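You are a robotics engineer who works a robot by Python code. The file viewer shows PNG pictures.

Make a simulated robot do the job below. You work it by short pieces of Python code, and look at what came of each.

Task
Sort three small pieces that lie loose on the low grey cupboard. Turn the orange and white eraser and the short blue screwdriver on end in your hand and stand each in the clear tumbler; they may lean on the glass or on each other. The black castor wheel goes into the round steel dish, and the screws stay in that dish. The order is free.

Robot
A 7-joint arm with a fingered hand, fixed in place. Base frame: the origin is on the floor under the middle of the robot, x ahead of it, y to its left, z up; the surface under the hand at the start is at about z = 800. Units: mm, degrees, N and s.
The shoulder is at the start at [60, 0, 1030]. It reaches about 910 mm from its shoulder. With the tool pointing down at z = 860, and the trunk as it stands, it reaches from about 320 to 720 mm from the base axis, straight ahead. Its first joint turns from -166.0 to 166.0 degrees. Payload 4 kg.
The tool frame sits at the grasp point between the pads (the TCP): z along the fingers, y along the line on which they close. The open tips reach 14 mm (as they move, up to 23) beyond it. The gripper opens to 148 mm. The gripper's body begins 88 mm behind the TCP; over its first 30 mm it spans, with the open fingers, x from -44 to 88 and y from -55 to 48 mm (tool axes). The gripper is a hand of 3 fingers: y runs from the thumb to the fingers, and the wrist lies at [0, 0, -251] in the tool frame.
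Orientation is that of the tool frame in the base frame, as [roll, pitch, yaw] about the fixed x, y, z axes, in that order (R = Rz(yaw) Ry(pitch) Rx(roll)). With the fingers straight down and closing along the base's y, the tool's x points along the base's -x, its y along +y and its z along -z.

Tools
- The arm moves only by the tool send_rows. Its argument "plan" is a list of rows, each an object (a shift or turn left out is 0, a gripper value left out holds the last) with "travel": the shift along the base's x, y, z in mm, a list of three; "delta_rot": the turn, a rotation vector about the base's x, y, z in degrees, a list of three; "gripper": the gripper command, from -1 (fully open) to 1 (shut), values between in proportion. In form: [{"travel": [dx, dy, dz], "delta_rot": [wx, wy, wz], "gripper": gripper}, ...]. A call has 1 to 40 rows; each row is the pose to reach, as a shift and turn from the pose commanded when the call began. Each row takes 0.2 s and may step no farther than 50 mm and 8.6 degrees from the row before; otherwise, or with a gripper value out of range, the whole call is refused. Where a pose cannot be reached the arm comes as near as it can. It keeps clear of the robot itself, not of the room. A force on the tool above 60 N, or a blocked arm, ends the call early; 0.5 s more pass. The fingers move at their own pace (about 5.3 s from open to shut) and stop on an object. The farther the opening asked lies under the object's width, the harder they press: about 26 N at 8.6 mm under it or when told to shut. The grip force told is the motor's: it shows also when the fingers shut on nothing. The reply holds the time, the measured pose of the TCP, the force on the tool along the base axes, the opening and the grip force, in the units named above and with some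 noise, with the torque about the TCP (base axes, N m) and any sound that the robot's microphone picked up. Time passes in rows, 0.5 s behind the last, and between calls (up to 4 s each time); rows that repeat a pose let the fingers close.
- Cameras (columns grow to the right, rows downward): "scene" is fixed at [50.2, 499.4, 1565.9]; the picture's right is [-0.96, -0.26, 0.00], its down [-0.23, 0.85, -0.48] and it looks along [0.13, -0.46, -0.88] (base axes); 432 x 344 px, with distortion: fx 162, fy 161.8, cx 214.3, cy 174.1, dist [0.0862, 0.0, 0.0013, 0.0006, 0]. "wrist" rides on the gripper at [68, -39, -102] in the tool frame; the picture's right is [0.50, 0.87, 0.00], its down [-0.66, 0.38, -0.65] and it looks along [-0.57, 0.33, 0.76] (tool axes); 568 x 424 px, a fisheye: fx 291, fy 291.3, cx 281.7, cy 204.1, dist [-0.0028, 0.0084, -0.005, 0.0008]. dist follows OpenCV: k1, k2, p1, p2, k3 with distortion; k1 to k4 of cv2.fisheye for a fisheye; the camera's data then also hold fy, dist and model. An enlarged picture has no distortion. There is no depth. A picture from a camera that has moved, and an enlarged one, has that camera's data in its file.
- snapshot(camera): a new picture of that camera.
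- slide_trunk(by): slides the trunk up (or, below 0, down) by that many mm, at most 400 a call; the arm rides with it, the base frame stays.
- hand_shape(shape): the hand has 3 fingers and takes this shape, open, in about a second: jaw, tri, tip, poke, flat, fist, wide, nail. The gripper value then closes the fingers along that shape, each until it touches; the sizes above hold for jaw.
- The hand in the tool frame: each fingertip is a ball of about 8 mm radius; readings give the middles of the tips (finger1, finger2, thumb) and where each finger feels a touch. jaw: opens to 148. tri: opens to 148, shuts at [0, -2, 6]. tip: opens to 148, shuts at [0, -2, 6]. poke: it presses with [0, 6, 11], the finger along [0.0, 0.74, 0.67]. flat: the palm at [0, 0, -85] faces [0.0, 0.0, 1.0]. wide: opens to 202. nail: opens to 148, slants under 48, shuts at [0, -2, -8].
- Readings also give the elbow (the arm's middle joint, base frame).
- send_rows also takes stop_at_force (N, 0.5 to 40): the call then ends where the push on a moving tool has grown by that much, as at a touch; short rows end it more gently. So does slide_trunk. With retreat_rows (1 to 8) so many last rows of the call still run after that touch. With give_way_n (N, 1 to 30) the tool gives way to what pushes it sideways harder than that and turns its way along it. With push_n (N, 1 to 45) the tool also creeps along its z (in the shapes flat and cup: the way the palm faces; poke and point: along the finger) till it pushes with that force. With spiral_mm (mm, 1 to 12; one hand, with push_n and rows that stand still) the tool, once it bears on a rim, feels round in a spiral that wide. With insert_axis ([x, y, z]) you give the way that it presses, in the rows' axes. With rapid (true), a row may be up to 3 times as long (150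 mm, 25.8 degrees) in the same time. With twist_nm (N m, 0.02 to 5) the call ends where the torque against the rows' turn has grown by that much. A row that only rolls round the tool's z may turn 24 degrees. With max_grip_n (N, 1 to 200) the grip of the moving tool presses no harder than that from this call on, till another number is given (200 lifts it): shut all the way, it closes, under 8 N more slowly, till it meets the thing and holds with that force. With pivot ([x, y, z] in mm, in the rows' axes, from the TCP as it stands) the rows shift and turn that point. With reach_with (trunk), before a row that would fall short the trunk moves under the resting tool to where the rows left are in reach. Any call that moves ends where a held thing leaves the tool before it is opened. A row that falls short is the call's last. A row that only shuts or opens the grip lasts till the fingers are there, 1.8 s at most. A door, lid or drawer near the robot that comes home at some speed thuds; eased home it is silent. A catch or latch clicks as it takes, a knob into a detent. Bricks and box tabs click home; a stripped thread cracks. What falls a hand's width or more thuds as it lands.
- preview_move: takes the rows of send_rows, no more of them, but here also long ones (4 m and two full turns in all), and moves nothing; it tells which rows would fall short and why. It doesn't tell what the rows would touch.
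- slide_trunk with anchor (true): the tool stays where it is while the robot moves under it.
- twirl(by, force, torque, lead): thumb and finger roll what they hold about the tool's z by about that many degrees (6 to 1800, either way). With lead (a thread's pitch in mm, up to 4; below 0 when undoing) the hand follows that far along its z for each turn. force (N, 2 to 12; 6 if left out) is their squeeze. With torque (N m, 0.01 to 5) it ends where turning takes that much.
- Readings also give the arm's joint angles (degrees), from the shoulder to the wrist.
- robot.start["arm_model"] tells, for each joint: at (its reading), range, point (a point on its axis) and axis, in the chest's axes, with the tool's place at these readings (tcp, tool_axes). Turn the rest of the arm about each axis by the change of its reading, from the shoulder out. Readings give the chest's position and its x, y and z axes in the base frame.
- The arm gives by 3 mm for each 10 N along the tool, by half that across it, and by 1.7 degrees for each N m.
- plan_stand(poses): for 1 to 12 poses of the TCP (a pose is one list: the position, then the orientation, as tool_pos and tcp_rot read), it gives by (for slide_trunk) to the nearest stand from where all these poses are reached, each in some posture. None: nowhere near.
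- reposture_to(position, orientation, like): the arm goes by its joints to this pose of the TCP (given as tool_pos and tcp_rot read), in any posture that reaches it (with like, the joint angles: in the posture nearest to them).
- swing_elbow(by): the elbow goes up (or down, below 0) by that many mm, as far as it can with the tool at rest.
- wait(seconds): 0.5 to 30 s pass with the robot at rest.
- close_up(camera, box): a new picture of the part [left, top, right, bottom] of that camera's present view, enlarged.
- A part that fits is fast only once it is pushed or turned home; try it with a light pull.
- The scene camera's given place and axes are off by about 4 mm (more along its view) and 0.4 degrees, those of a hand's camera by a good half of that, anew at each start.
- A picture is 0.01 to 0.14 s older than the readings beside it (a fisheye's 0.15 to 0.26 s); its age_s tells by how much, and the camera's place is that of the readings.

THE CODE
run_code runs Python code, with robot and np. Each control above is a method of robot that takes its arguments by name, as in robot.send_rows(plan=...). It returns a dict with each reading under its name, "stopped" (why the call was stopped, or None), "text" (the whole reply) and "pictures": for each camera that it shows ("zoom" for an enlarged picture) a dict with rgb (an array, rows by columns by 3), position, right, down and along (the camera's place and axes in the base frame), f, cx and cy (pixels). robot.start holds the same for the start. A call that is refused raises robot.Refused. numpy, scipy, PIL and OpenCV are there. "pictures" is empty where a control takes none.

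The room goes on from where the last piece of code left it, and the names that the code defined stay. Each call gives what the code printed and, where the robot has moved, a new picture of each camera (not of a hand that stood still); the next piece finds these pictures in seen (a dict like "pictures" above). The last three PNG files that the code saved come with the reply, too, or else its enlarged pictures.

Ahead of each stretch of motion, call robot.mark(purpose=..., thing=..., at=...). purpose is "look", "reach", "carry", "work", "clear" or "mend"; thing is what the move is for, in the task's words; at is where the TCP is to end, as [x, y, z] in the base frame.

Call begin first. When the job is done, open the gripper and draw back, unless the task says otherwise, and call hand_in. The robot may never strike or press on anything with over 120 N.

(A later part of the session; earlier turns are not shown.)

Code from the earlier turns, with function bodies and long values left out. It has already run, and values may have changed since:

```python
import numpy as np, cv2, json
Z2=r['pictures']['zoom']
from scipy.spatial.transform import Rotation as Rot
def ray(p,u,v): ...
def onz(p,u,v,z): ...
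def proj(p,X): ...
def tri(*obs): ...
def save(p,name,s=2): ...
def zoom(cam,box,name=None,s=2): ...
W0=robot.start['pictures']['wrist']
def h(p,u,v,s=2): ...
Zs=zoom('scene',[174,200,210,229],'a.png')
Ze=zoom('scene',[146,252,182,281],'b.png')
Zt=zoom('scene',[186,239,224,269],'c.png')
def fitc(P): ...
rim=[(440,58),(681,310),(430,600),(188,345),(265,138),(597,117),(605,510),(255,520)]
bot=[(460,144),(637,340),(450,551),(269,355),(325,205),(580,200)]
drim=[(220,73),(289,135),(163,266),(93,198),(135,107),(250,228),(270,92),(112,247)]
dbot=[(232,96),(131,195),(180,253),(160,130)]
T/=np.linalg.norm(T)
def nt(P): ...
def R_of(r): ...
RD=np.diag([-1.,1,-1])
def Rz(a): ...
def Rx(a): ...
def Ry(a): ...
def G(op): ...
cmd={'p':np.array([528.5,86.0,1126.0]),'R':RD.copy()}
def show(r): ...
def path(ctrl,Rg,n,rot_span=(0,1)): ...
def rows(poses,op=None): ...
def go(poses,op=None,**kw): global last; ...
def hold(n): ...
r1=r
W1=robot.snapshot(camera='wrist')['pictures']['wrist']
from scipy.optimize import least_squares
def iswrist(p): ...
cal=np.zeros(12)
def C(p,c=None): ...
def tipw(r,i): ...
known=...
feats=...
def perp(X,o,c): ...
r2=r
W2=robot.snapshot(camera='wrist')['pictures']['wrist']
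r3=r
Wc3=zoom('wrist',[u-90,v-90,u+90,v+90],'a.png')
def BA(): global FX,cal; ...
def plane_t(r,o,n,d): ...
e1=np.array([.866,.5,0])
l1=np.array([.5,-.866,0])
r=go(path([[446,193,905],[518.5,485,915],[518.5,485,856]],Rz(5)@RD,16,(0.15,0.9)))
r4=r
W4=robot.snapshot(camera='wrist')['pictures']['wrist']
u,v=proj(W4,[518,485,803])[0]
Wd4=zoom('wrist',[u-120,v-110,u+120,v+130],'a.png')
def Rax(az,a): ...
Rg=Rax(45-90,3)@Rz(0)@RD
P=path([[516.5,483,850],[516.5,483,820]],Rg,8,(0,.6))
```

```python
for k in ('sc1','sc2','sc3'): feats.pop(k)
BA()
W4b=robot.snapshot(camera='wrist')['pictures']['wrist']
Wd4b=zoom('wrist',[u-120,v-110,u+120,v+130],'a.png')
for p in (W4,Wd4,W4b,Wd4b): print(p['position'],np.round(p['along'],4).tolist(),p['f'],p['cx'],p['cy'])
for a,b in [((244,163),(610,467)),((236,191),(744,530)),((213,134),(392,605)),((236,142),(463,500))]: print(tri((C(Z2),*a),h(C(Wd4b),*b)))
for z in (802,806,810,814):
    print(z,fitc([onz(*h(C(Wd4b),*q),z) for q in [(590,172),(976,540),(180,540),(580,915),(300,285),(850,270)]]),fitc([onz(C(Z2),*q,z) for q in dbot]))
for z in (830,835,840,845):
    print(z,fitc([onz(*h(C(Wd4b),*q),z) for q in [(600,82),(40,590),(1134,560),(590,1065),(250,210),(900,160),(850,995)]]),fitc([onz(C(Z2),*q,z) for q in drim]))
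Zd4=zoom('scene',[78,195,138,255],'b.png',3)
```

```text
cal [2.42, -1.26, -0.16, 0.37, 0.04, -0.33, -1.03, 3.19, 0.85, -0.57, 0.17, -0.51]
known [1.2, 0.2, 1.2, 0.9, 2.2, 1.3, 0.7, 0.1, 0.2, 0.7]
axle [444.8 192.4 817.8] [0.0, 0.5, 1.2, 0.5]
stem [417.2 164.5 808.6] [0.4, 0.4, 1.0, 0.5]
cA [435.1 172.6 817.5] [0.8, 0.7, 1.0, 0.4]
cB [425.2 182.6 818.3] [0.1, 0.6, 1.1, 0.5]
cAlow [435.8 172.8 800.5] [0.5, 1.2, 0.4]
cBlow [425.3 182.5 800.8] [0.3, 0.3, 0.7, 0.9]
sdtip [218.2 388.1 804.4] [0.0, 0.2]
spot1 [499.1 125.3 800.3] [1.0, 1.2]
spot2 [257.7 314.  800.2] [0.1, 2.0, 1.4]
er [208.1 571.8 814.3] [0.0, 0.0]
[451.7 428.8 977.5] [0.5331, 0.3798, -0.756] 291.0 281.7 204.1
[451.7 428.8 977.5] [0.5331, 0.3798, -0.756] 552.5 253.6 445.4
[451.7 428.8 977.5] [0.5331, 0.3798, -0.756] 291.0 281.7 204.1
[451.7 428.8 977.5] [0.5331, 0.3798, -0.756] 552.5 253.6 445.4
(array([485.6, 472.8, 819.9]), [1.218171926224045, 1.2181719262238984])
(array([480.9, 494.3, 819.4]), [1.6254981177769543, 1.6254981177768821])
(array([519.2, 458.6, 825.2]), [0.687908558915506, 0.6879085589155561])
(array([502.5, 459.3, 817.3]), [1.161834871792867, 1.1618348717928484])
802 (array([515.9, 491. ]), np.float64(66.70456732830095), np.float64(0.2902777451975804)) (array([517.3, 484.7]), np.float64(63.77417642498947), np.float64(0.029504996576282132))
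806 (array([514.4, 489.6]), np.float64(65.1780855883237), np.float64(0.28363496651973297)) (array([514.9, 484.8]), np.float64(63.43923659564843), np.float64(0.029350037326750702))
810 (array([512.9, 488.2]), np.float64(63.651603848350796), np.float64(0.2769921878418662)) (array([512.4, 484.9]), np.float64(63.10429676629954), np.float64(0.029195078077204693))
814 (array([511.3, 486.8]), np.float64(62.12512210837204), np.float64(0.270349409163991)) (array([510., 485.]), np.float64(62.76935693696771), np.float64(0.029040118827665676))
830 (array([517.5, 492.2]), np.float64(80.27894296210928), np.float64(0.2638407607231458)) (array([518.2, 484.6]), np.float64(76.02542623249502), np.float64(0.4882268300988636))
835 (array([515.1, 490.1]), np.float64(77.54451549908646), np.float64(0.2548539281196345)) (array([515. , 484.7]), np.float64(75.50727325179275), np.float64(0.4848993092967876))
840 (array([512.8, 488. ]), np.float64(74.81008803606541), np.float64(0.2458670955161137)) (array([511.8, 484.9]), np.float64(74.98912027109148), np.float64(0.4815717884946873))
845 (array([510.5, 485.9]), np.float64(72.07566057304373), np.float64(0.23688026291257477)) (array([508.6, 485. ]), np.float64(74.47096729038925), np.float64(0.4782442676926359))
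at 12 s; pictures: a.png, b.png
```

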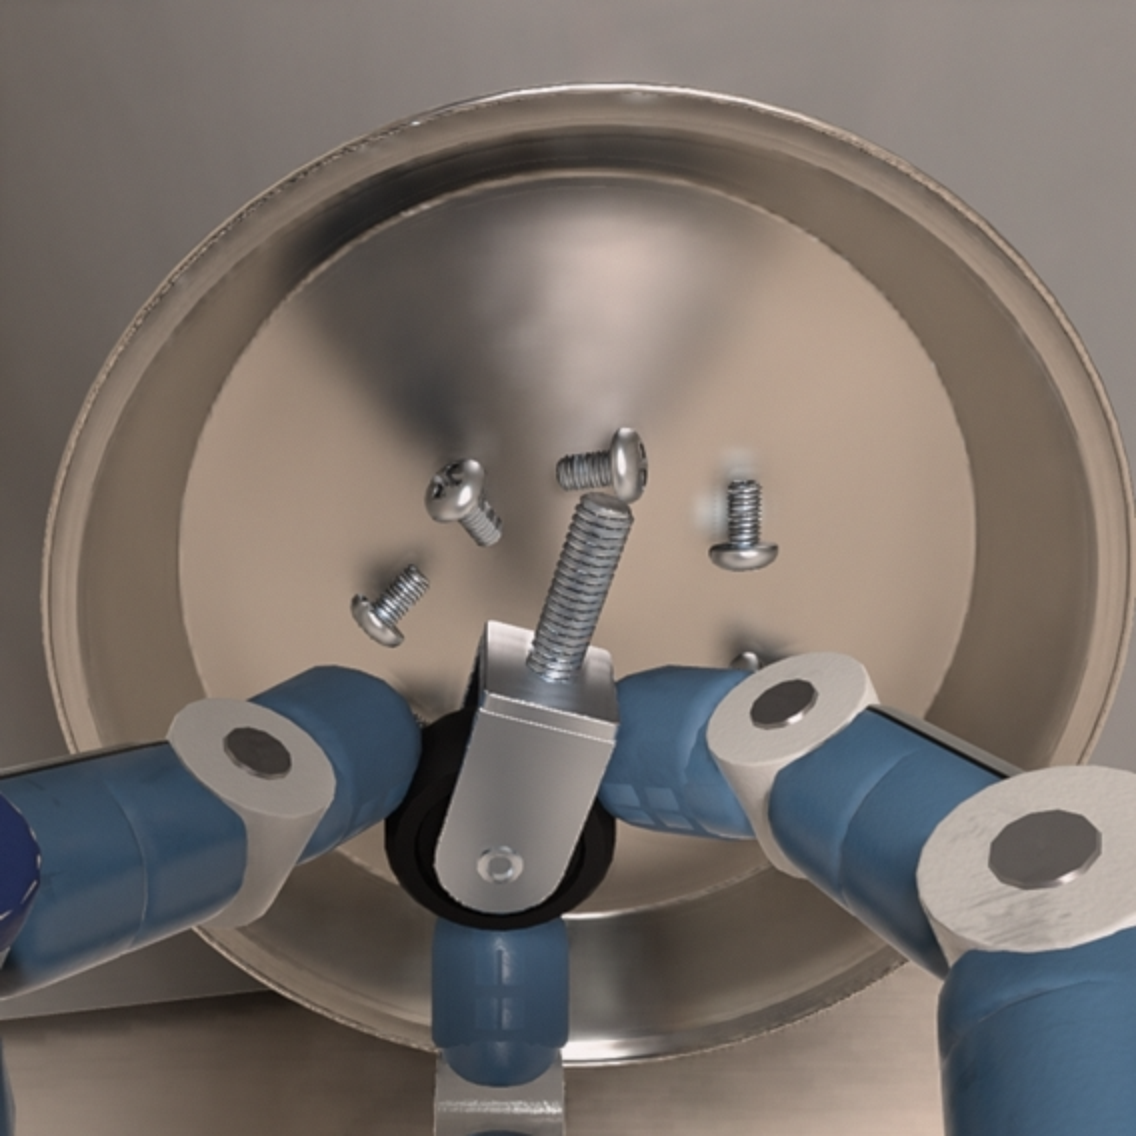

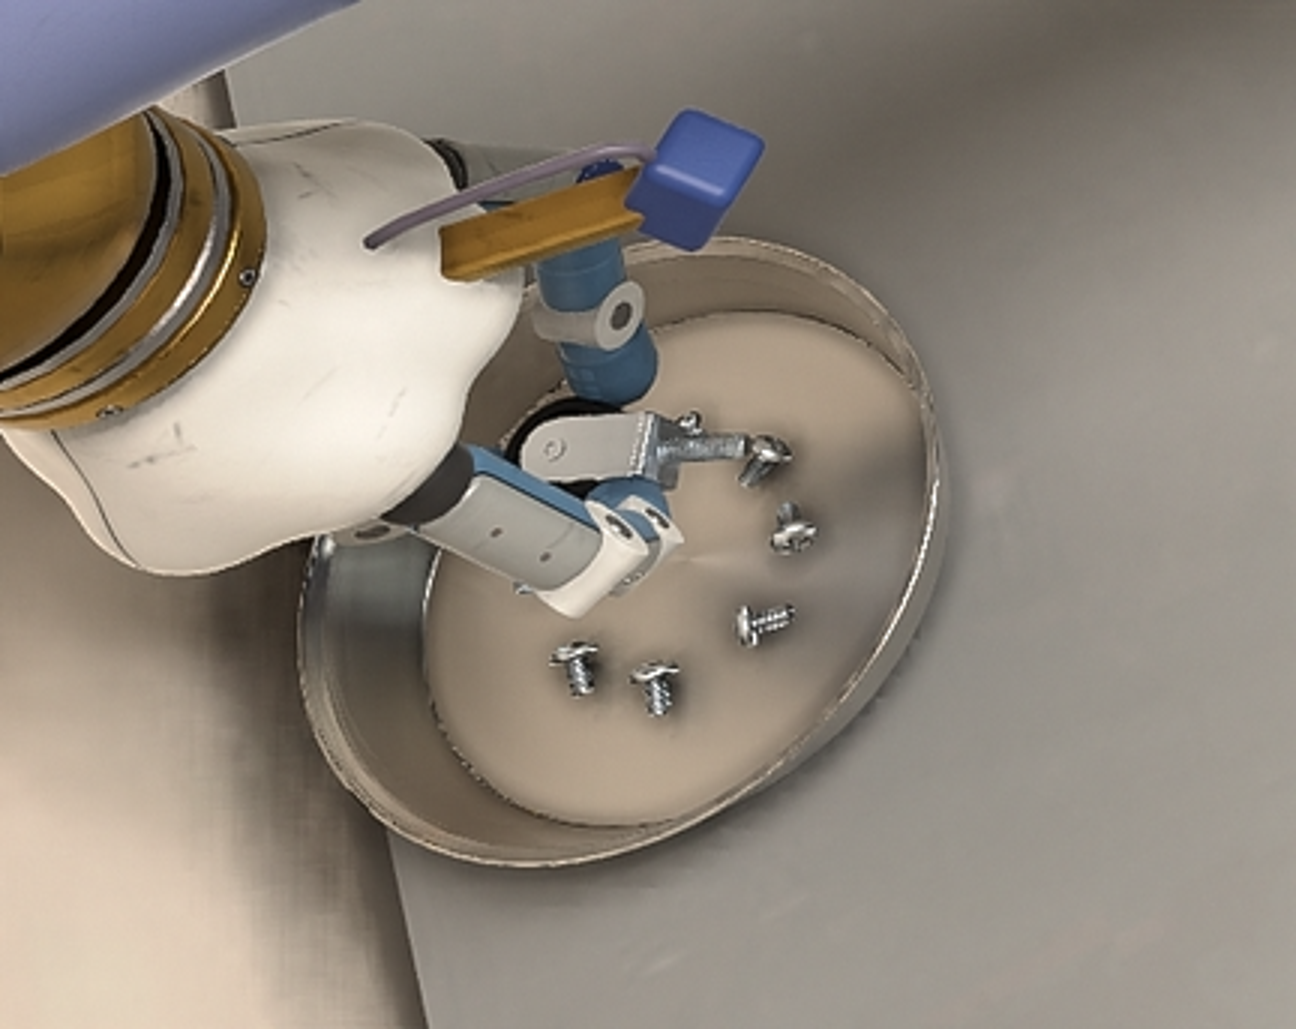

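```python
print('axle',tri(h(C(Zd4),555,448,3),h(C(Wd4b),500,864)))
Rg=Rax(45-90,3)@Rz(-3)@RD
robot.mark(purpose='carry',thing='black castor wheel',at=[514,485,819])
r=go(path([[515,483,850],[515,483,818.5]],Rg,8,(0,.6)),stop_at_force=2)
r5=r
W5=robot.snapshot(camera='wrist')['pictures']['wrist']
Wd5=zoom('wrist',[170,70,390,290],'a.png')
Zd5=zoom('scene',[78,195,138,255],'b.png',3)
```

```text
axle (array([510.4, 472.8, 884.7]), [0.37658074715646056, 0.3765807471565268])
clock: 14.8
tool_pos: [516.0, 485.1, 829.6]
tcp_rot: [177.7, 1.8, 176.6]
ft_force: [0.6, -0.6, 1.0]
moment: [-0.03, 0.03, 0.01]
opening: 26.2
grip_force: 8.1
shape: jaw
fingertips: [[16.6, 9.7, 6.0], [-17.1, 10.9, 5.0], [-0.6, -19.0, 5.4]]
touch: [[10.8, 7.1, 5.3], [-11.8, 7.9, 4.1], [0.4, -14.6, 5.8]]
joint angles: [-45.8, 69.8, 2.9, 32.3, -2.7, 75.0, -39.3]
elbow: [287.4, 235.3, 1114.3]
joints allow a turn about the tool's z of: [220.0, -140.0]
trunk travel left (down, up): [-465.0, 125.0]
chest position: [-0.2, -0.4, 1030.1]
chest axes: [[1.0, 0.0001, 0.0], [-0.0001, 1.0, -0.0002], [0.0, 0.0002, 1.0]]
stopped in row 8: the force on the tool changed by as much as was asked; the commanded pose now lies on the row's line, as far along as the tool got
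at 15 s; pictures: scene, wrist, a.png, b.png
```

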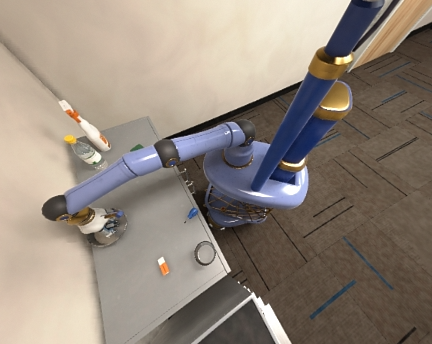

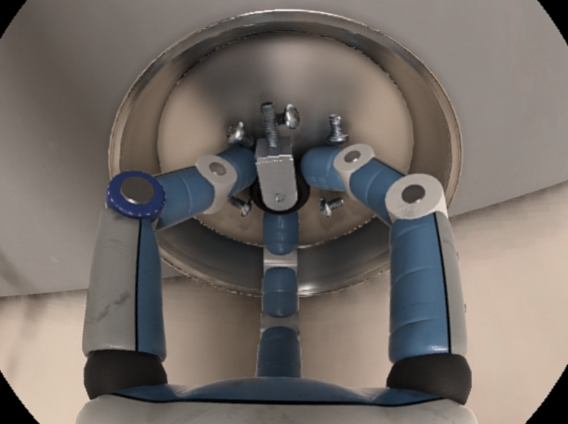

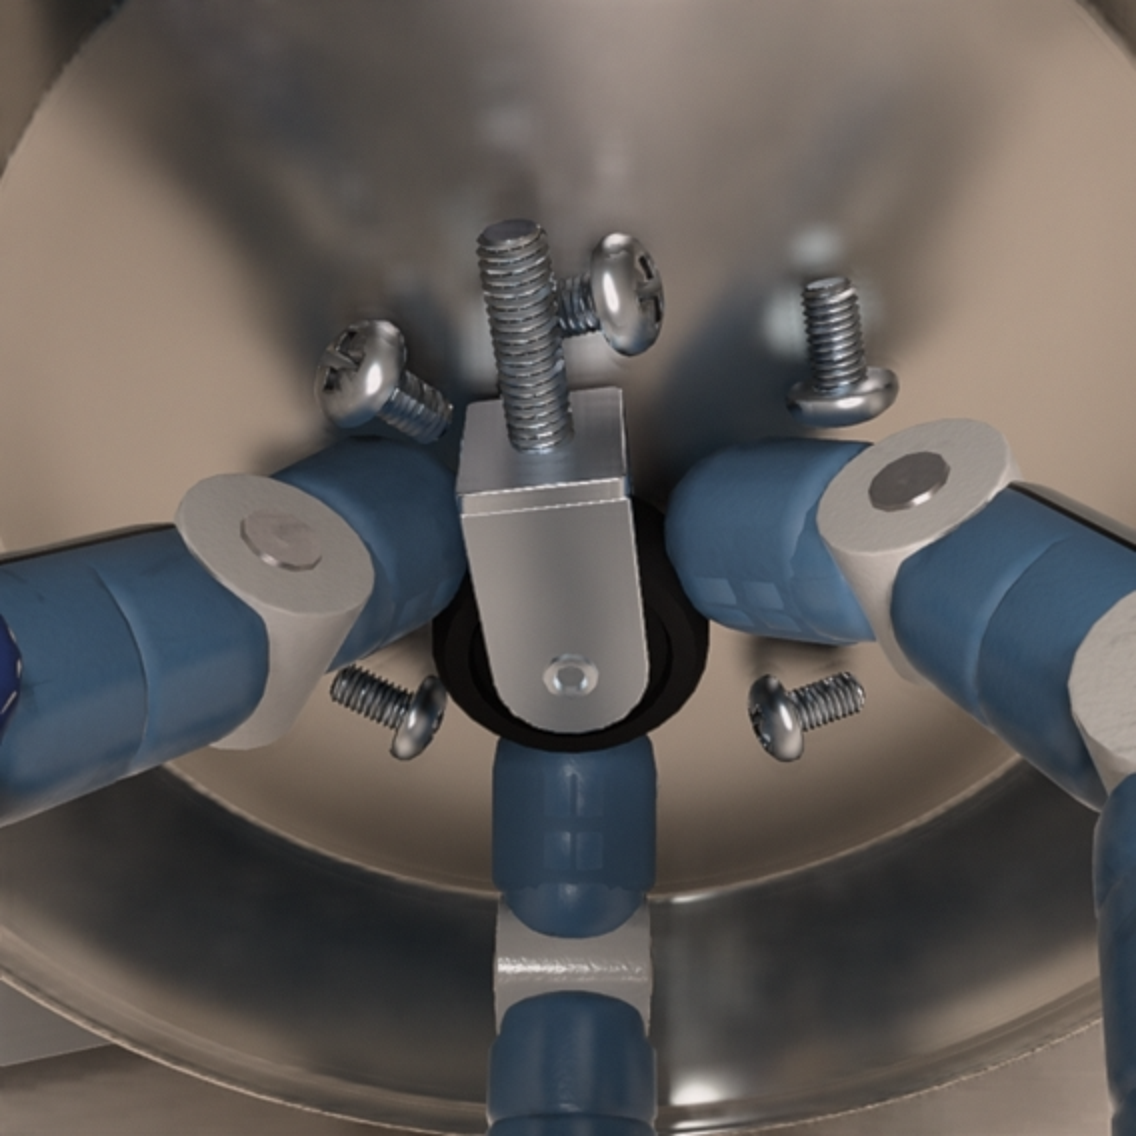

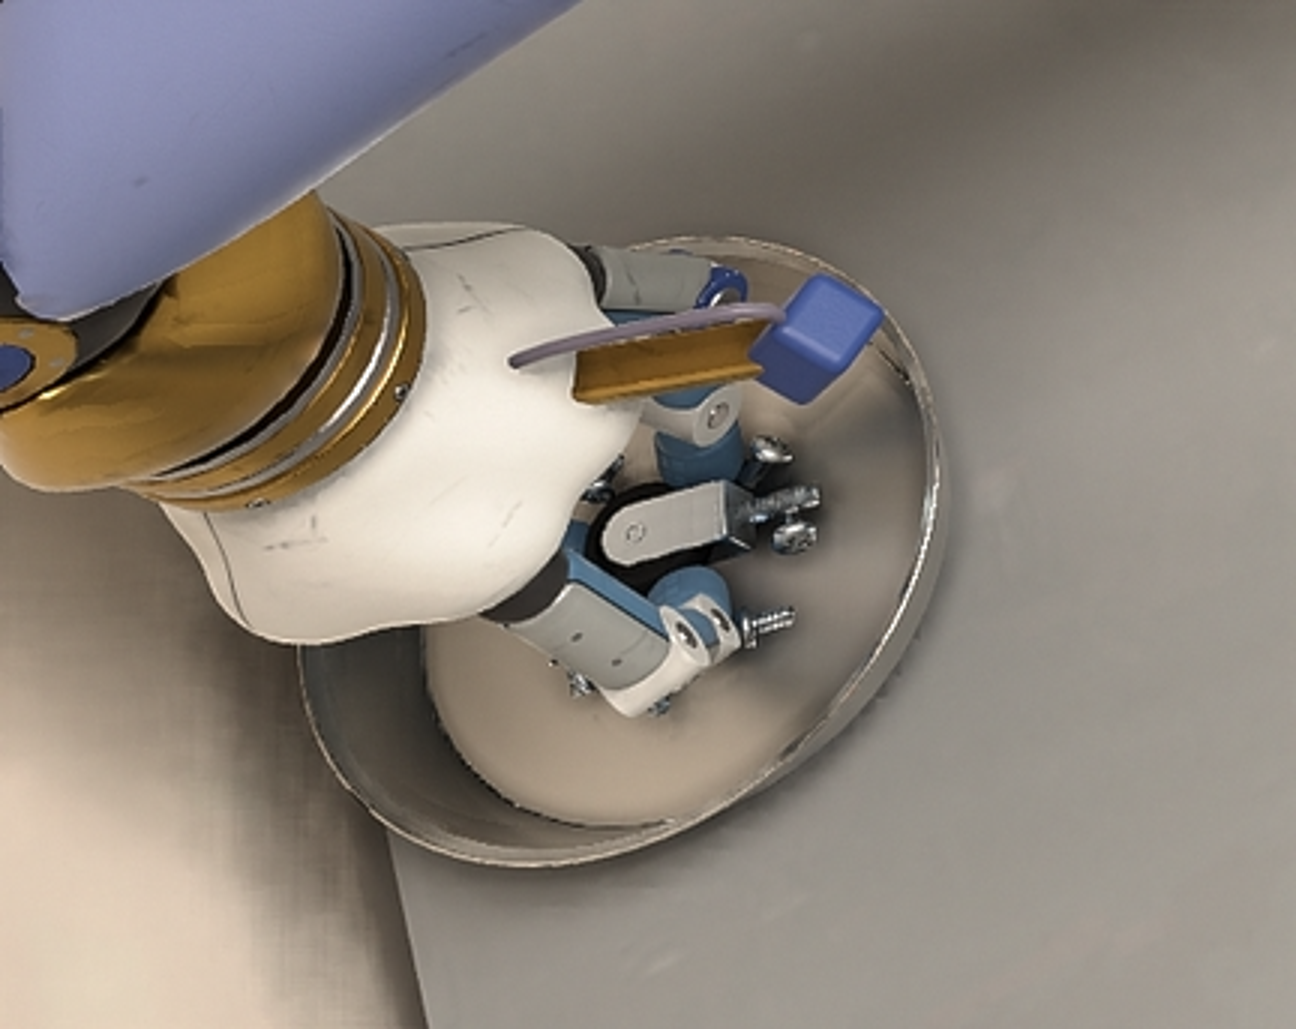

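```python
feats['ax5']=[h(Zd5,637,533,3),h(Wd5,571,678)]
feats['sc2']=[h(Zd5,794,617,3),h(Wd5,826,284)]
BA()
E=np.array([onz(*h(C(Ze),*q),813) for q in [(270,198),(387,119),(548,458),(427,547)]]);print(E)
Ew=(E[0]+E[1])/2;Eo=(E[2]+E[3])/2;d=Eo-Ew;psiE=np.degrees(np.arctan2(d[1],d[0]));print(Ew,Eo,np.linalg.norm(d),psiE)
def az(a): return np.array([np.cos(np.radians(a)),np.sin(np.radians(a)),0])
UP=np.array([0,0,1.])
def Rlow(psi,alpha):
    a=np.radians(alpha);z=az(psi)*np.cos(a)-UP*np.sin(a);U=az(psi)*np.sin(a)+UP*np.cos(a)
    return np.stack([U,np.cross(z,U),z],1)@Rz(-30)
e1=az(30)
def pinch_t(rho): return -e1*rho/2+np.array([0,0,6.])
RE=Rlow(psiE,31)
pinE=Ew+az(psiE)*8;pinE[2]=809.6
PE=pinE-RE@pinch_t(21)
PEpre=PE+[0,0,35]-az(psiE)*15
print(PE,PEpre)
P=path([[516,485,895],[330,520,910],PEpre],RE,18,(.2,.95))
print(robot.preview_move(plan=rows(P,40))['text'])
Sd=[onz(*h(C(Zs),u_,v_),z) for u_,v_,z in [(251,542,804),(352,422,810),(535,205,821)]];print(np.array(Sd))
d=Sd[0]-Sd[2];psiS=np.degrees(np.arctan2(d[1],d[0]));print(psiS,np.linalg.norm(d))
def eul(R): return [float(x) for x in Rot.from_matrix(R).as_euler('xyz',degrees=True)]
def pose(p,R): return [float(x) for x in p]+eul(R)
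for al in (20,30,40,50):
    ps=pose(Sd[2]+az(psiS)*15+[0,0,8],Rlow(psiS,al))
    print(al,robot.plan_stand(poses=[ps])['text'],'|',robot.plan_stand(poses=[ps,pose(PE,RE),pose([88,479,890],Rlow(139,104)),pose([88,479,970],Rlow(139,104))])['text'])
```

```text
cal [2.77, -1.1, 0.33, 0.43, -0.1, -0.13, -3.35, 2.21, -1.41, -0.77, 0.32, -0.22]
known [1.0, 0.3, 1.0, 1.3, 1.9, 1.4, 1.1, 1.0, 1.2, 1.2]
axle [445.1 192.8 817.3] [0.2, 0.6, 1.3, 0.5]
stem [417.4 165.  808.1] [0.2, 0.6, 1.1, 0.4]
cA [435.4 173.1 817. ] [0.7, 0.9, 1.0, 0.4]
cB [425.4 183.1 817.8] [0.2, 0.8, 1.2, 0.5]
cAlow [435.8 173.1 800.5] [0.7, 1.2, 0.3]
cBlow [425.5 183.1 800.6] [0.2, 0.5, 1.0, 0.7]
sdtip [219.5 390.1 804.1] [0.1, 0.5]
spot1 [498.8 125.5 800.2] [1.1, 1.3]
spot2 [258.5 315.7 800.2] [0.2, 1.7, 1.9]
er [210.5 574.4 814. ] [0.1, 0.9]
ax5 [515.  483.9 835.9] [0.4, 0.3]
sc2 [479.5 491.6 814.9] [0.7, 0.5]
[[270.1 551.7 813. ]
 [256.  535.6 813. ]
 [210.8 574.6 813. ]
 [224.8 591.3 813. ]]
[263.1 543.7 813. ] [217.8 582.9 813. ] 59.89043511641646 139.0223950854682
[256.8 549.1 821.7] [268.1 539.3 856.7]
every row is in reach
fingertips at the last pose, as now bent (base frame): [[258.0, 548.0, 870.0], [280.0, 551.0, 846.0], [258.0, 526.0, 846.0]]
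[[219.6 390.2 804. ]
 [207.3 364.6 810. ]
 [184.6 317.3 821. ]]
64.35570630047957 82.5736682406587
20 by: None | by: None
30 by: -300.0 | by: None
40 by: None | by: None
50 by: -200.0 | by: None
at 15 s; pictures: scene, wrist
```

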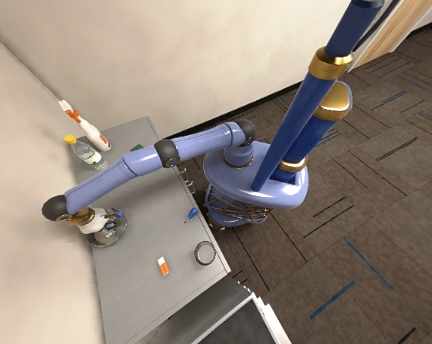

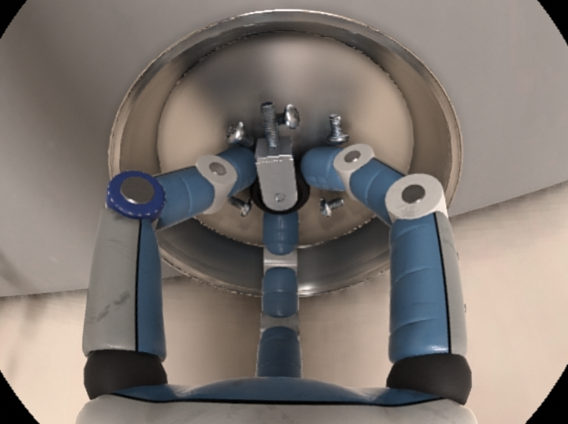

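```python
robot.mark(purpose='clear',thing='black castor wheel',at=[516,485,862])
p0=cmd['p'].copy();R_=cmd['R'].copy()
r=go(hold(2)+[(p0+[0,0,z],R_) for z in (3,10,20,32)],op=35)
robot.mark(purpose='reach',thing='orange and white eraser',at=[float(x) for x in PE])
r=go(path([[490,490,900],[330,520,910],PEpre],RE,16,(.05,.95)),op=40)
r6=r
W6=robot.snapshot(camera='wrist')['pictures']['wrist']
u,v=proj(W6,[245,560,810])[0]
We6=zoom('wrist',[u-80,v-80,u+80,v+80],'a.png')
Ze6=zoom('scene',[120,225,190,282],'b.png',3)
Zd6=zoom('scene',[78,195,138,255],'c.png',2)
```

```text
clock: 17.1
tool_pos: [516.1, 484.9, 860.2]
tcp_rot: [177.7, 1.8, 176.7]
ft_force: [0.2, 0.1, 0.9]
moment: [-0.03, 0.0, 0.0]
opening: 35.5
grip_force: 0.0
shape: jaw
fingertips: [[22.2, 13.9, 6.3], [-21.3, 13.3, 5.9], [-0.3, -25.4, 5.6]]
joint angles: [-45.9, 68.7, 3.0, 28.9, -2.8, 79.4, -39.3]
elbow: [289.0, 237.8, 1119.8]
joints allow a turn about the tool's z of: [220.0, -140.0]
trunk travel left (down, up): [-465.0, 125.0]
chest position: [-0.0, -0.3, 1030.1]
chest axes: [[1.0, 0.0, -0.0002], [0.0, 1.0, -0.0004], [0.0002, 0.0004, 1.0]]
clock: 20.5
tool_pos: [269.3, 539.5, 857.7]
tcp_rot: [139.7, -47.5, -172.5]
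ft_force: [-0.2, -0.9, 0.1]
moment: [0.03, 0.0, -0.02]
opening: 40.1
grip_force: 0.0
shape: jaw
fingertips: [[23.2, 14.5, 6.5], [-23.5, 14.3, 5.4], [-0.5, -28.5, 5.4]]
joint angles: [-24.8, 60.2, 35.6, 82.8, 36.9, 52.7, -59.2]
elbow: [330.1, 146.7, 1171.6]
joints allow a turn about the tool's z of: [240.0, -170.0]
trunk travel left (down, up): [-465.0, 125.0]
chest position: [-0.1, -0.4, 1030.1]
chest axes: [[1.0, 0.0, -0.0001], [0.0, 1.0, -0.0003], [0.0001, 0.0003, 1.0]]
at 21 s; pictures: scene, wrist, a.png, b.png, c.png
```

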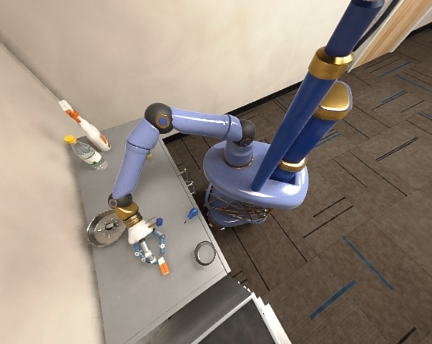

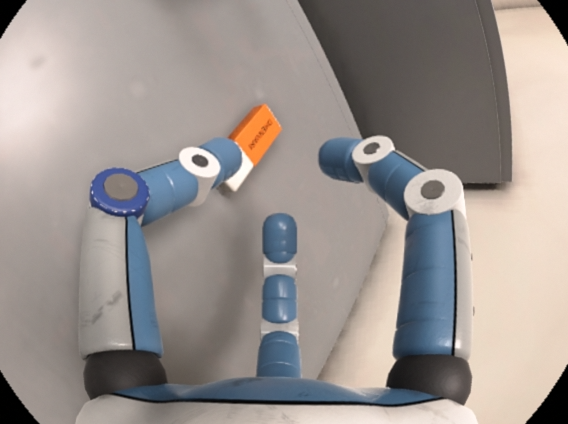

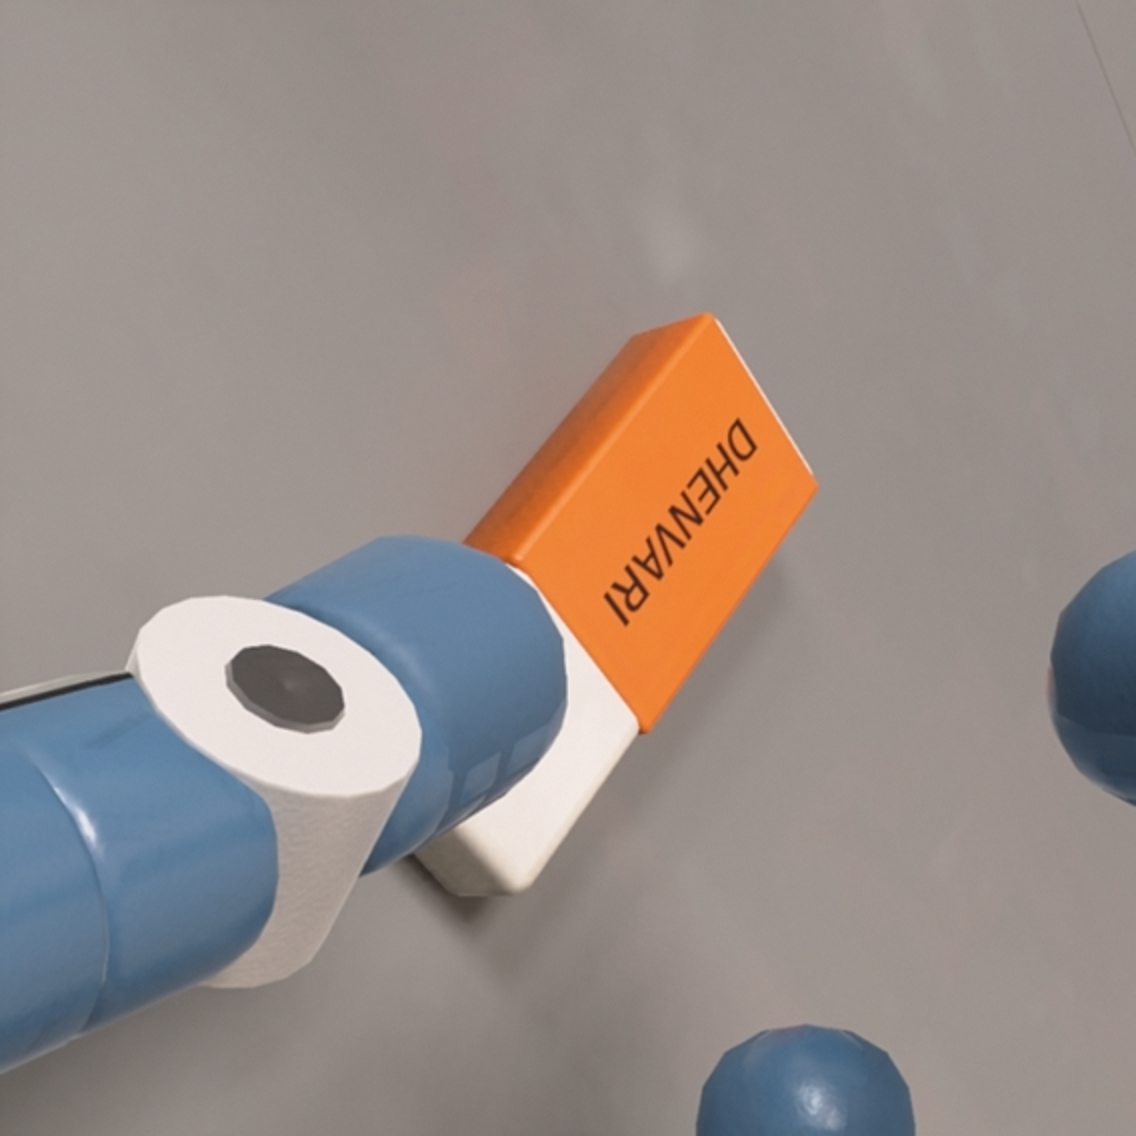

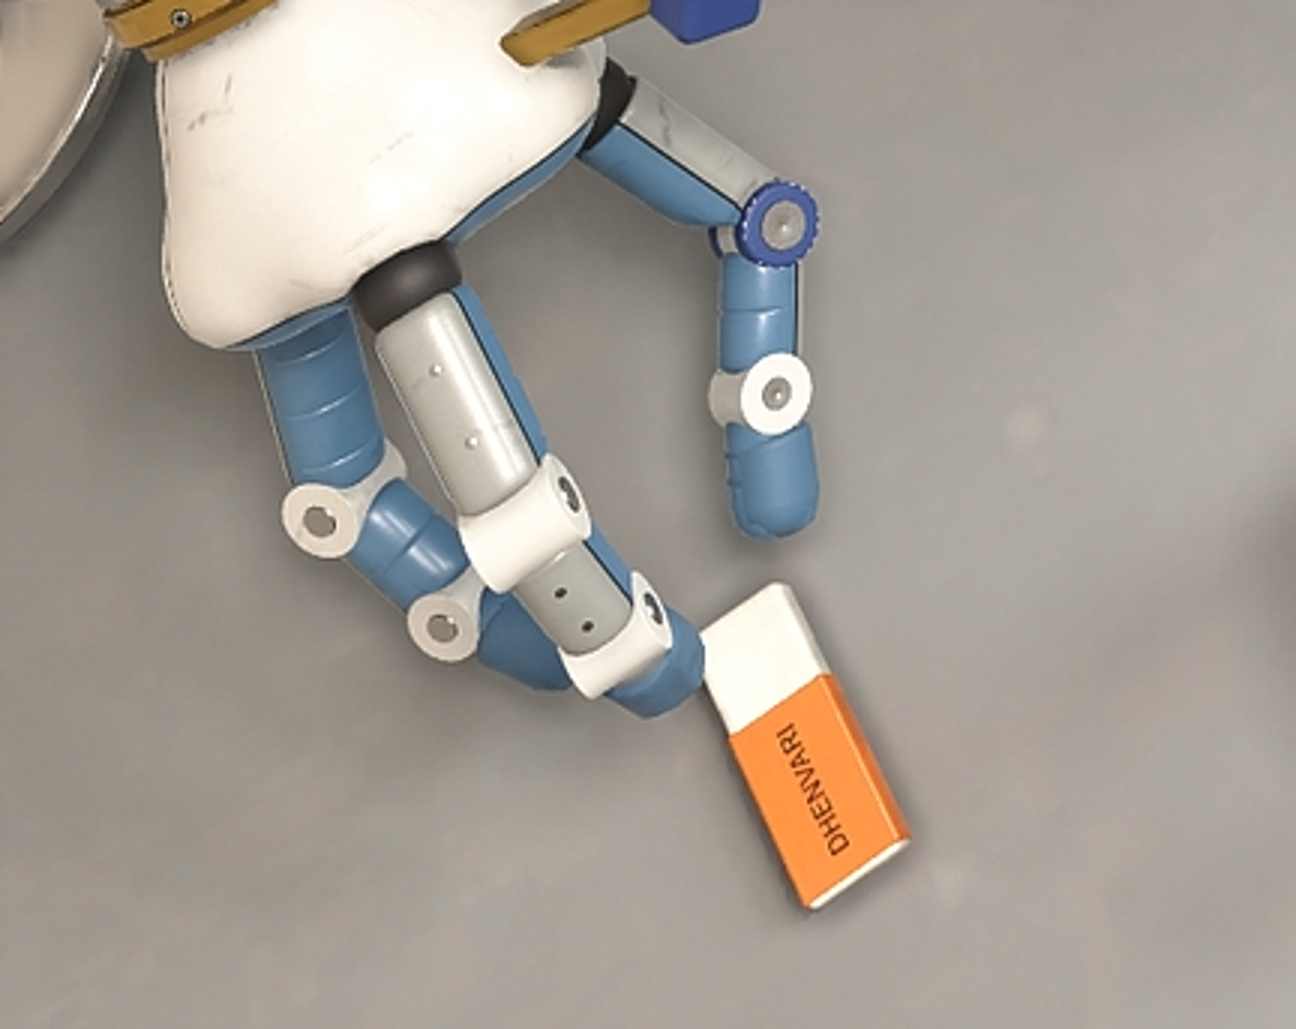

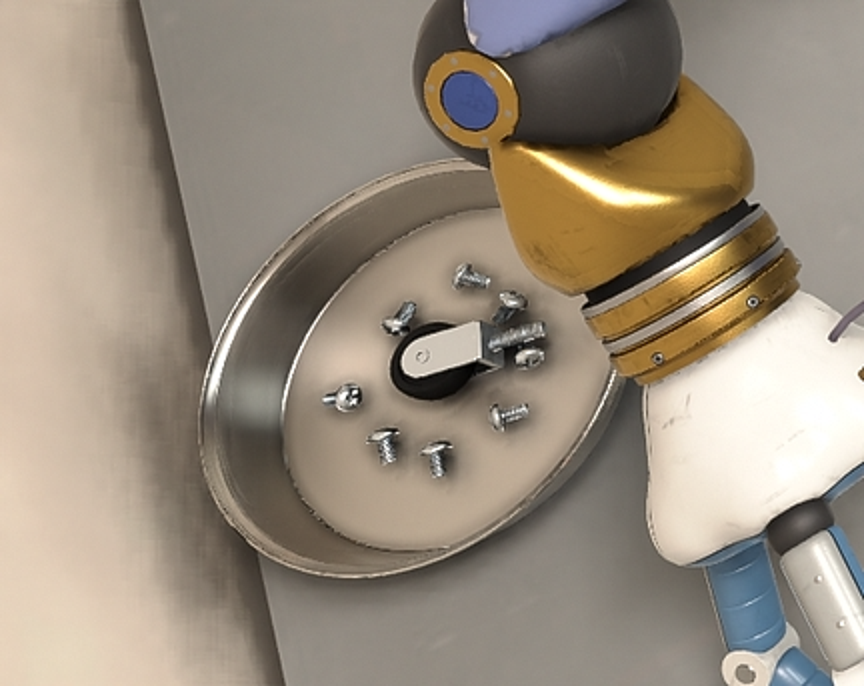

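```python
feats['er']+= [h(We6,708,315)]
feats['er2']=[h(Ze,427,547),h(We6,817,486)]
feats['er3']=[h(Ze,446,240),h(We6,519,562)]
feats['er4']=[h(Ze,325,321),h(We6,646,732)]
feats['erI']=[h(Ze,396.5,314),h(We6,615.5,610.5)]
feats['erlow']=[h(Ze,563,456),h(We6,632,337)]
feats['spot3']=[h(Ze6,968,912,3),h(We6,672,240)]
feats['tdip']=[h(Ze6,777,393,3),h(We6,287,688)]
feats['tpip']=[h(Ze6,782,222,3),(W6,120,186)]
feats['fdip']=[h(Ze6,653,608,3),(W6,373,148)]
feats['fpip']=[h(Ze6,569,496,3),(W6,432,190)]
known.append((tipw(r6,2),h(Ze6,772,495,3),.8))
BA()
def tot(r,X): return R_of(r).T@(np.array(X)-r['tool_pos'])
for n in ('tdip','tpip','fdip','fpip'):
    X=tot(r6,FX[n]);print(n,X,X@e1,X@l1)
mS=(FX['er3']+FX['er4'])/2;mO=(FX['er']+FX['er2'])/2;d=mO-mS;print(mS,mO,np.degrees(np.arctan2(d[1],d[0])))
E=np.array([onz(*h(C(Ze),*q),FX['erI'][2]) for q in [(270,198),(387,119),(548,458),(427,547)]]);print(E,(E[0]+E[1])/2)
# cabinet side from the wrist picture
def onplane(o,n,d):
    O,D=ray(C(o[0]),o[1],o[2]);return O+D*(d-n@O)/(n@D)
for t_ in (420,440): print(nt(onplane((W6,511,183),T,t_)),nt(onplane((W6,490,0),T,t_)))
```

```text
cal [2.71, -1.45, 0.11, 0.36, -0.08, -0.17, -4.4, 2.44, -1.48, -0.73, 0.4, -0.26]
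known [1.2, 0.4, 1.0, 1.1, 1.9, 1.2, 0.8, 0.7, 0.8, 1.1, 0.5]
axle [445.  192.7 817.2] [0.2, 0.7, 1.2, 0.5]
stem [417.3 164.8 808. ] [0.2, 0.7, 1.1, 0.4]
cA [435.3 172.9 816.9] [0.7, 1.0, 1.0, 0.4]
cB [425.3 182.9 817.7] [0.3, 0.9, 1.2, 0.5]
cAlow [435.7 172.9 800.5] [0.9, 1.2, 0.3]
cBlow [425.4 182.9 800.6] [0.2, 0.6, 1.0, 0.7]
sdtip [219.4 389.8 804. ] [0.1, 0.6]
spot1 [498.7 125.4 800.3] [1.1, 1.3]
spot2 [258.4 315.4 800.2] [0.3, 1.6, 2.0]
er [210.5 574.1 813. ] [0.2, 1.3, 0.2]
ax5 [514.5 483.7 836.1] [0.4, 0.3]
sc2 [479.2 491.4 815. ] [0.8, 0.5]
er2 [224.5 590.9 812.9] [0.3, 0.4]
er3 [239.1 549.5 813.8] [0.2, 0.2]
er4 [253.2 565.5 813.9] [0.2, 0.3]
erI [242.2 561.4 813.9] [0.3, 0.3]
erlow [210.6 574.5 800.9] [0.4, 0.5]
spot3 [195.1 584.5 797.3] [0.5, 1.2]
tdip [259.6 500.2 855.1] [0.3, 0.2]
tpip [270.  468.3 863.1] [0.3, 0.2]
fdip [253.8 542.4 901. ] [0.1, 0.1]
fpip [269.8 527.5 926. ] [0.2, 0.1]
tdip [  8.  -36.9 -14.7] -11.501401092757476 35.98776570510274
tpip [  9.8 -55.6 -43.6] -19.308202798587597 53.068289631298526
fdip [ 42.1  15.5 -10.7] 44.15290939966724 7.6420484067179855
fpip [ 51.1  20.2 -42.3] 54.390001003499734 8.03667693466363
[246.2 557.5 813.8] [217.5 582.5 812.9] 138.9569334132712
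[[269.7 551.4 813.9]
 [255.6 535.3 813.9]
 [210.5 574.2 813.9]
 [224.5 590.9 813.9]] [262.7 543.3 813.9]
[764.6 420.  967.1] [551.3 420.  967.4]
[781.9 440.  968.6] [554.2 440.  969. ]
at 21 s; pictures: none, as the robot has not moved
```

```python
Ew=(E[0]+E[1])/2;psiE=139.0
camT=np.mean([R_of(rr).T@(w['position']-rr['tool_pos']) for rr,w in [(robot.start,W0),(r2,W2),(r5,W5)]],0)
camA=Rot.from_matrix([R_of(rr).T@np.stack([w['right'],w['down'],w['along']],1) for rr,w in [(robot.start,W0),(r2,W2),(r5,W5)]]).mean().as_matrix()
def tcp_from(w):
    R=Rot.from_matrix(np.stack([w['right'],w['down'],w['along']],1)@camA.T).as_matrix();return w['position']-R@camT,R
print(camT,tcp_from(W6)[0],tcp_from(W1)[0],tcp_from(W4)[0],Rot.from_matrix(tcp_from(W6)[1]@RE.T).as_rotvec(degrees=True))
cmd['p']=(tcp_from(W6)[0]+r6['tool_pos'])/2
pin=Ew+az(psiE)*7.8;pin[2]=808.3
PE=pin-RE@pinch_t(25)
print(PE)
robot.mark(purpose='reach',thing='orange and white eraser',at=[float(x) for x in PE])
r=go(path([PE+[0,0,18],PE],RE,8),op=34,stop_at_force=2.5)
r7=r
W7=robot.snapshot(camera='wrist')['pictures']['wrist']
We7=zoom('wrist',[180,90,380,290],'a.png')
Ze7=zoom('scene',[135,240,185,280],'b.png',3)
```

```text
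[  66.1  -39.7 -101.1] [269.4 538.6 858.5] [448.3 187.6 871. ] [513.7 474.6 876.4] [ 0.4 -0.4 -0.2]
[255.8 549.3 822.1]
clock: 23.1
tool_pos: [253.5, 547.0, 822.0]
tcp_rot: [139.9, -47.5, -172.5]
ft_force: [-0.4, 0.0, 1.3]
moment: [-0.02, 0.04, 0.03]
opening: 33.8
grip_force: 0.0
shape: jaw
fingertips: [[22.7, 11.9, 6.9], [-22.6, 12.0, 5.5], [-0.3, -23.8, 6.5]]
touch: [-, -, [-5.0, -26.0, 14.9]]
joint angles: [-26.5, 64.3, 35.6, 82.2, 36.9, 49.3, -61.2]
elbow: [333.2, 158.9, 1148.7]
joints allow a turn about the tool's z of: [250.0, -170.0]
trunk travel left (down, up): [-465.0, 125.0]
chest position: [-0.1, -0.5, 1030.1]
chest axes: [[1.0, 0.0, -0.0001], [0.0, 1.0, -0.0001], [0.0001, 0.0001, 1.0]]
stopped in row 8: the force on the tool changed by as much as was asked; the commanded pose now lies on the row's line, as far along as the tool got
at 23 s; pictures: scene, wrist, a.png, b.png
```

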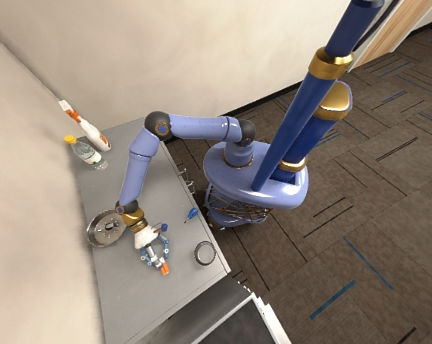

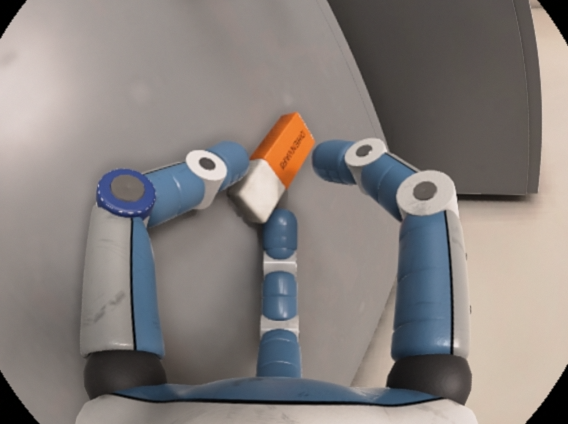

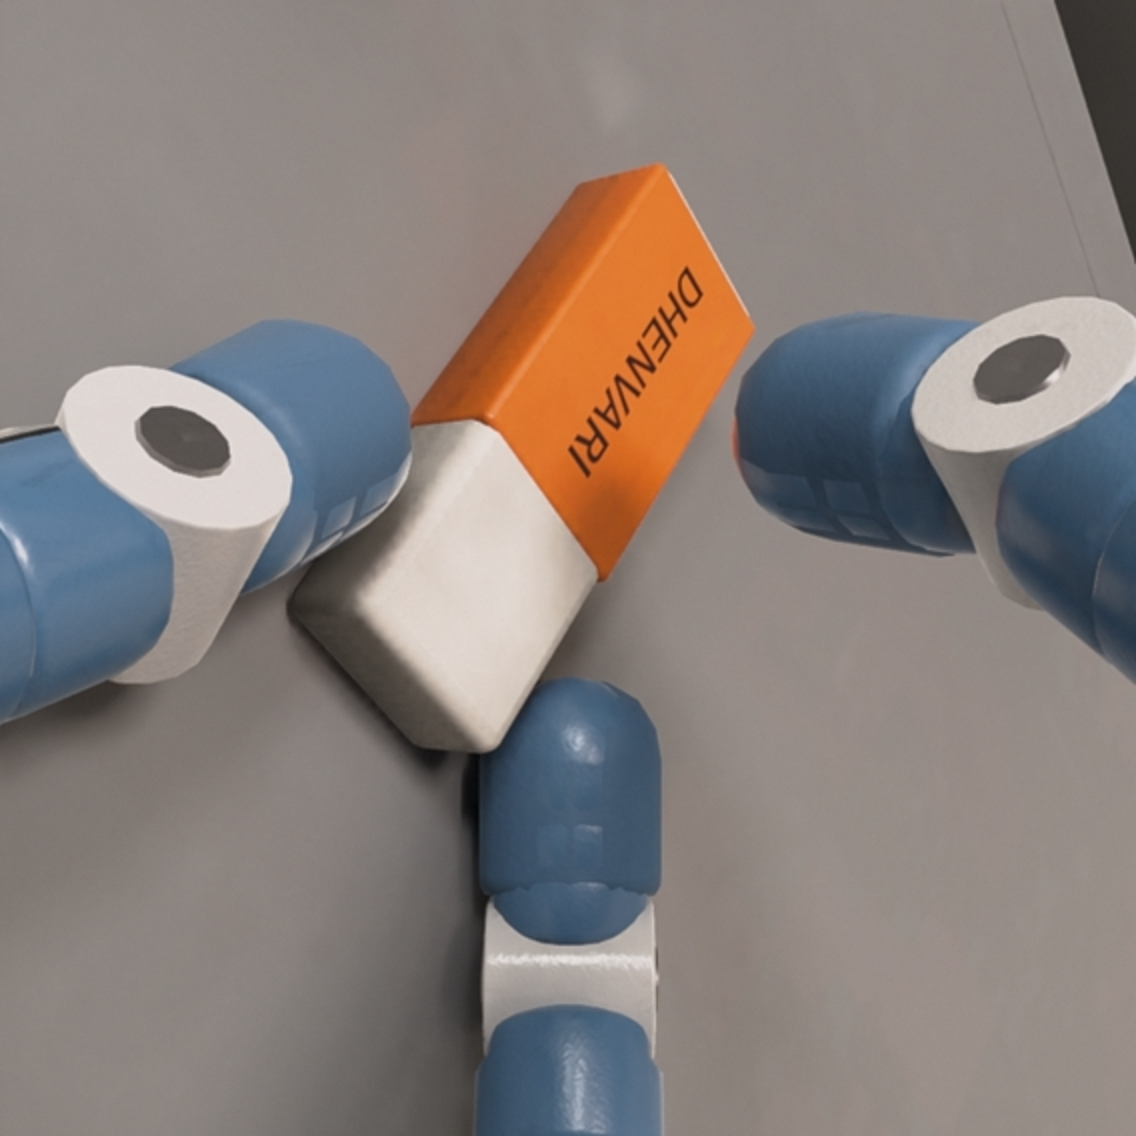

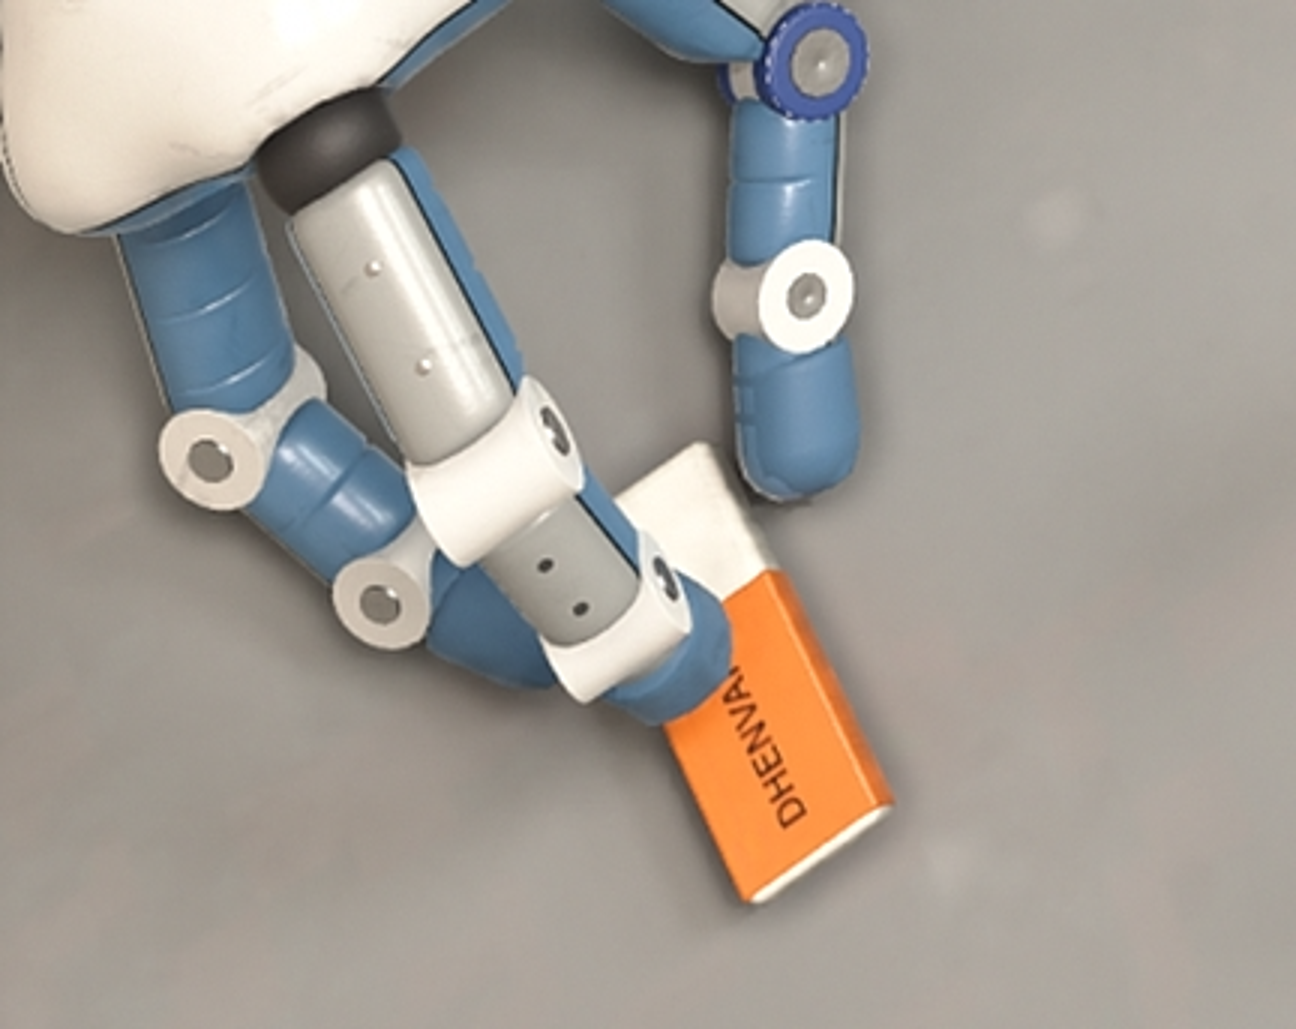

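```python
# eraser frame: origin at white end, top face middle; x along, y left, z up
AE=np.stack([az(psiE),az(psiE+90),UP],1);OE=Ew.copy();OE[2]=813.7
EM={n:AE.T@(FX[n]-OE) for n in ('er','er2','er3','er4','erI','erlow')};print(EM)
camT=np.array([68,-39.2,-102.]);
def toolcam(z):
    q=dict(z);q['position']=camT.copy();q['right'],q['down'],q['along']=camA0.T;return C(q)
print([ (R_of(rr).T@(w['position']-rr['tool_pos'])) for rr,w in [(robot.start,W0),(r1,W1),(r2,W2),(r4,W4),(r5,W5),(r6,W6),(r7,W7)]])
print(np.round(camA.T,3).tolist())
s_,c_=0.6544,0.7562
camA0=np.stack([[.5,.866,0],[-c_*.866,c_*.5,-s_],[-s_*.866,s_*.5,c_]],1)
def pnp(cam,obs,model,R_i,t_i):
    def f(x):
        R=Rot.from_rotvec(x[:3]).as_matrix()@R_i
        return np.concatenate([proj(cam,R@model[n]+x[3:])[0]-np.array(h(cam,*uv)[1:]) for n,uv in obs.items()])
    s=least_squares(f,np.r_[0,0,0,t_i]);return Rot.from_rotvec(s.x[:3]).as_matrix()@R_i,s.x[3:],np.abs(s.fun).max()
Ri=R_of(r7).T@AE;ti=tot(r7,OE)
Re,te,err=pnp(toolcam(We7),{'er':(658,165),'er2':(755,325),'er3':(489,421),'er4':(603,580),'erI':(575,462),'erlow':(579,184)},EM,Ri,ti)
print(err,te,ti,Rot.from_matrix(Re@Ri.T).as_rotvec(degrees=True))
for t in r7['fingertips']: print(Re.T@(np.array(t)-te), Ri.T@(np.array(t)-ti))
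print('thumb by scene',AE.T@(onz(*h(C(Ze7),798,443,3),809.5)-OE))
print(tcp_from(W7)[0])
```

```text
{'er': array([59.5, 11. , -0.7]), 'er2': array([ 60. , -10.8,  -0.8]), 'er3': array([21.8, 10.7,  0.1]), 'er4': array([ 21.7, -10.6,   0.2]), 'erI': array([27.3, -0.3,  0.2]), 'erlow': array([ 59.8,  10.6, -12.8])}
[array([  66.2,  -38.6, -101.7]), array([  66. ,  -40.8, -100.5]), array([  66.6,  -39.6, -100.7]), array([  67.1,  -38.4, -100.8]), array([  65.4,  -40.9, -100.9]), array([  66.8,  -40.1, -102. ]), array([  65.7,  -38.4, -101.2])]
[[0.5, 0.866, 0.0], [-0.654, 0.378, -0.655], [-0.567, 0.327, 0.756]]
1.3310849106273963 [-13.1  -4.6  -0.8] [-11.9  -3.2  -3.7] [ 0.   2.3 -0.7]
[28.   3.2 28.6] [28.5  4.4 26.6]
[  4.9 -19.2  -3.2] [  7.  -18.6  -6. ]
[ 7.5 22.9 -2.9] [ 8.6 23.6 -5.6]
thumb by scene [ 7.9 21.6 -4.2]
[255.1 548.4 820.4]
at 23 s; pictures: none, as the robot has not moved
```

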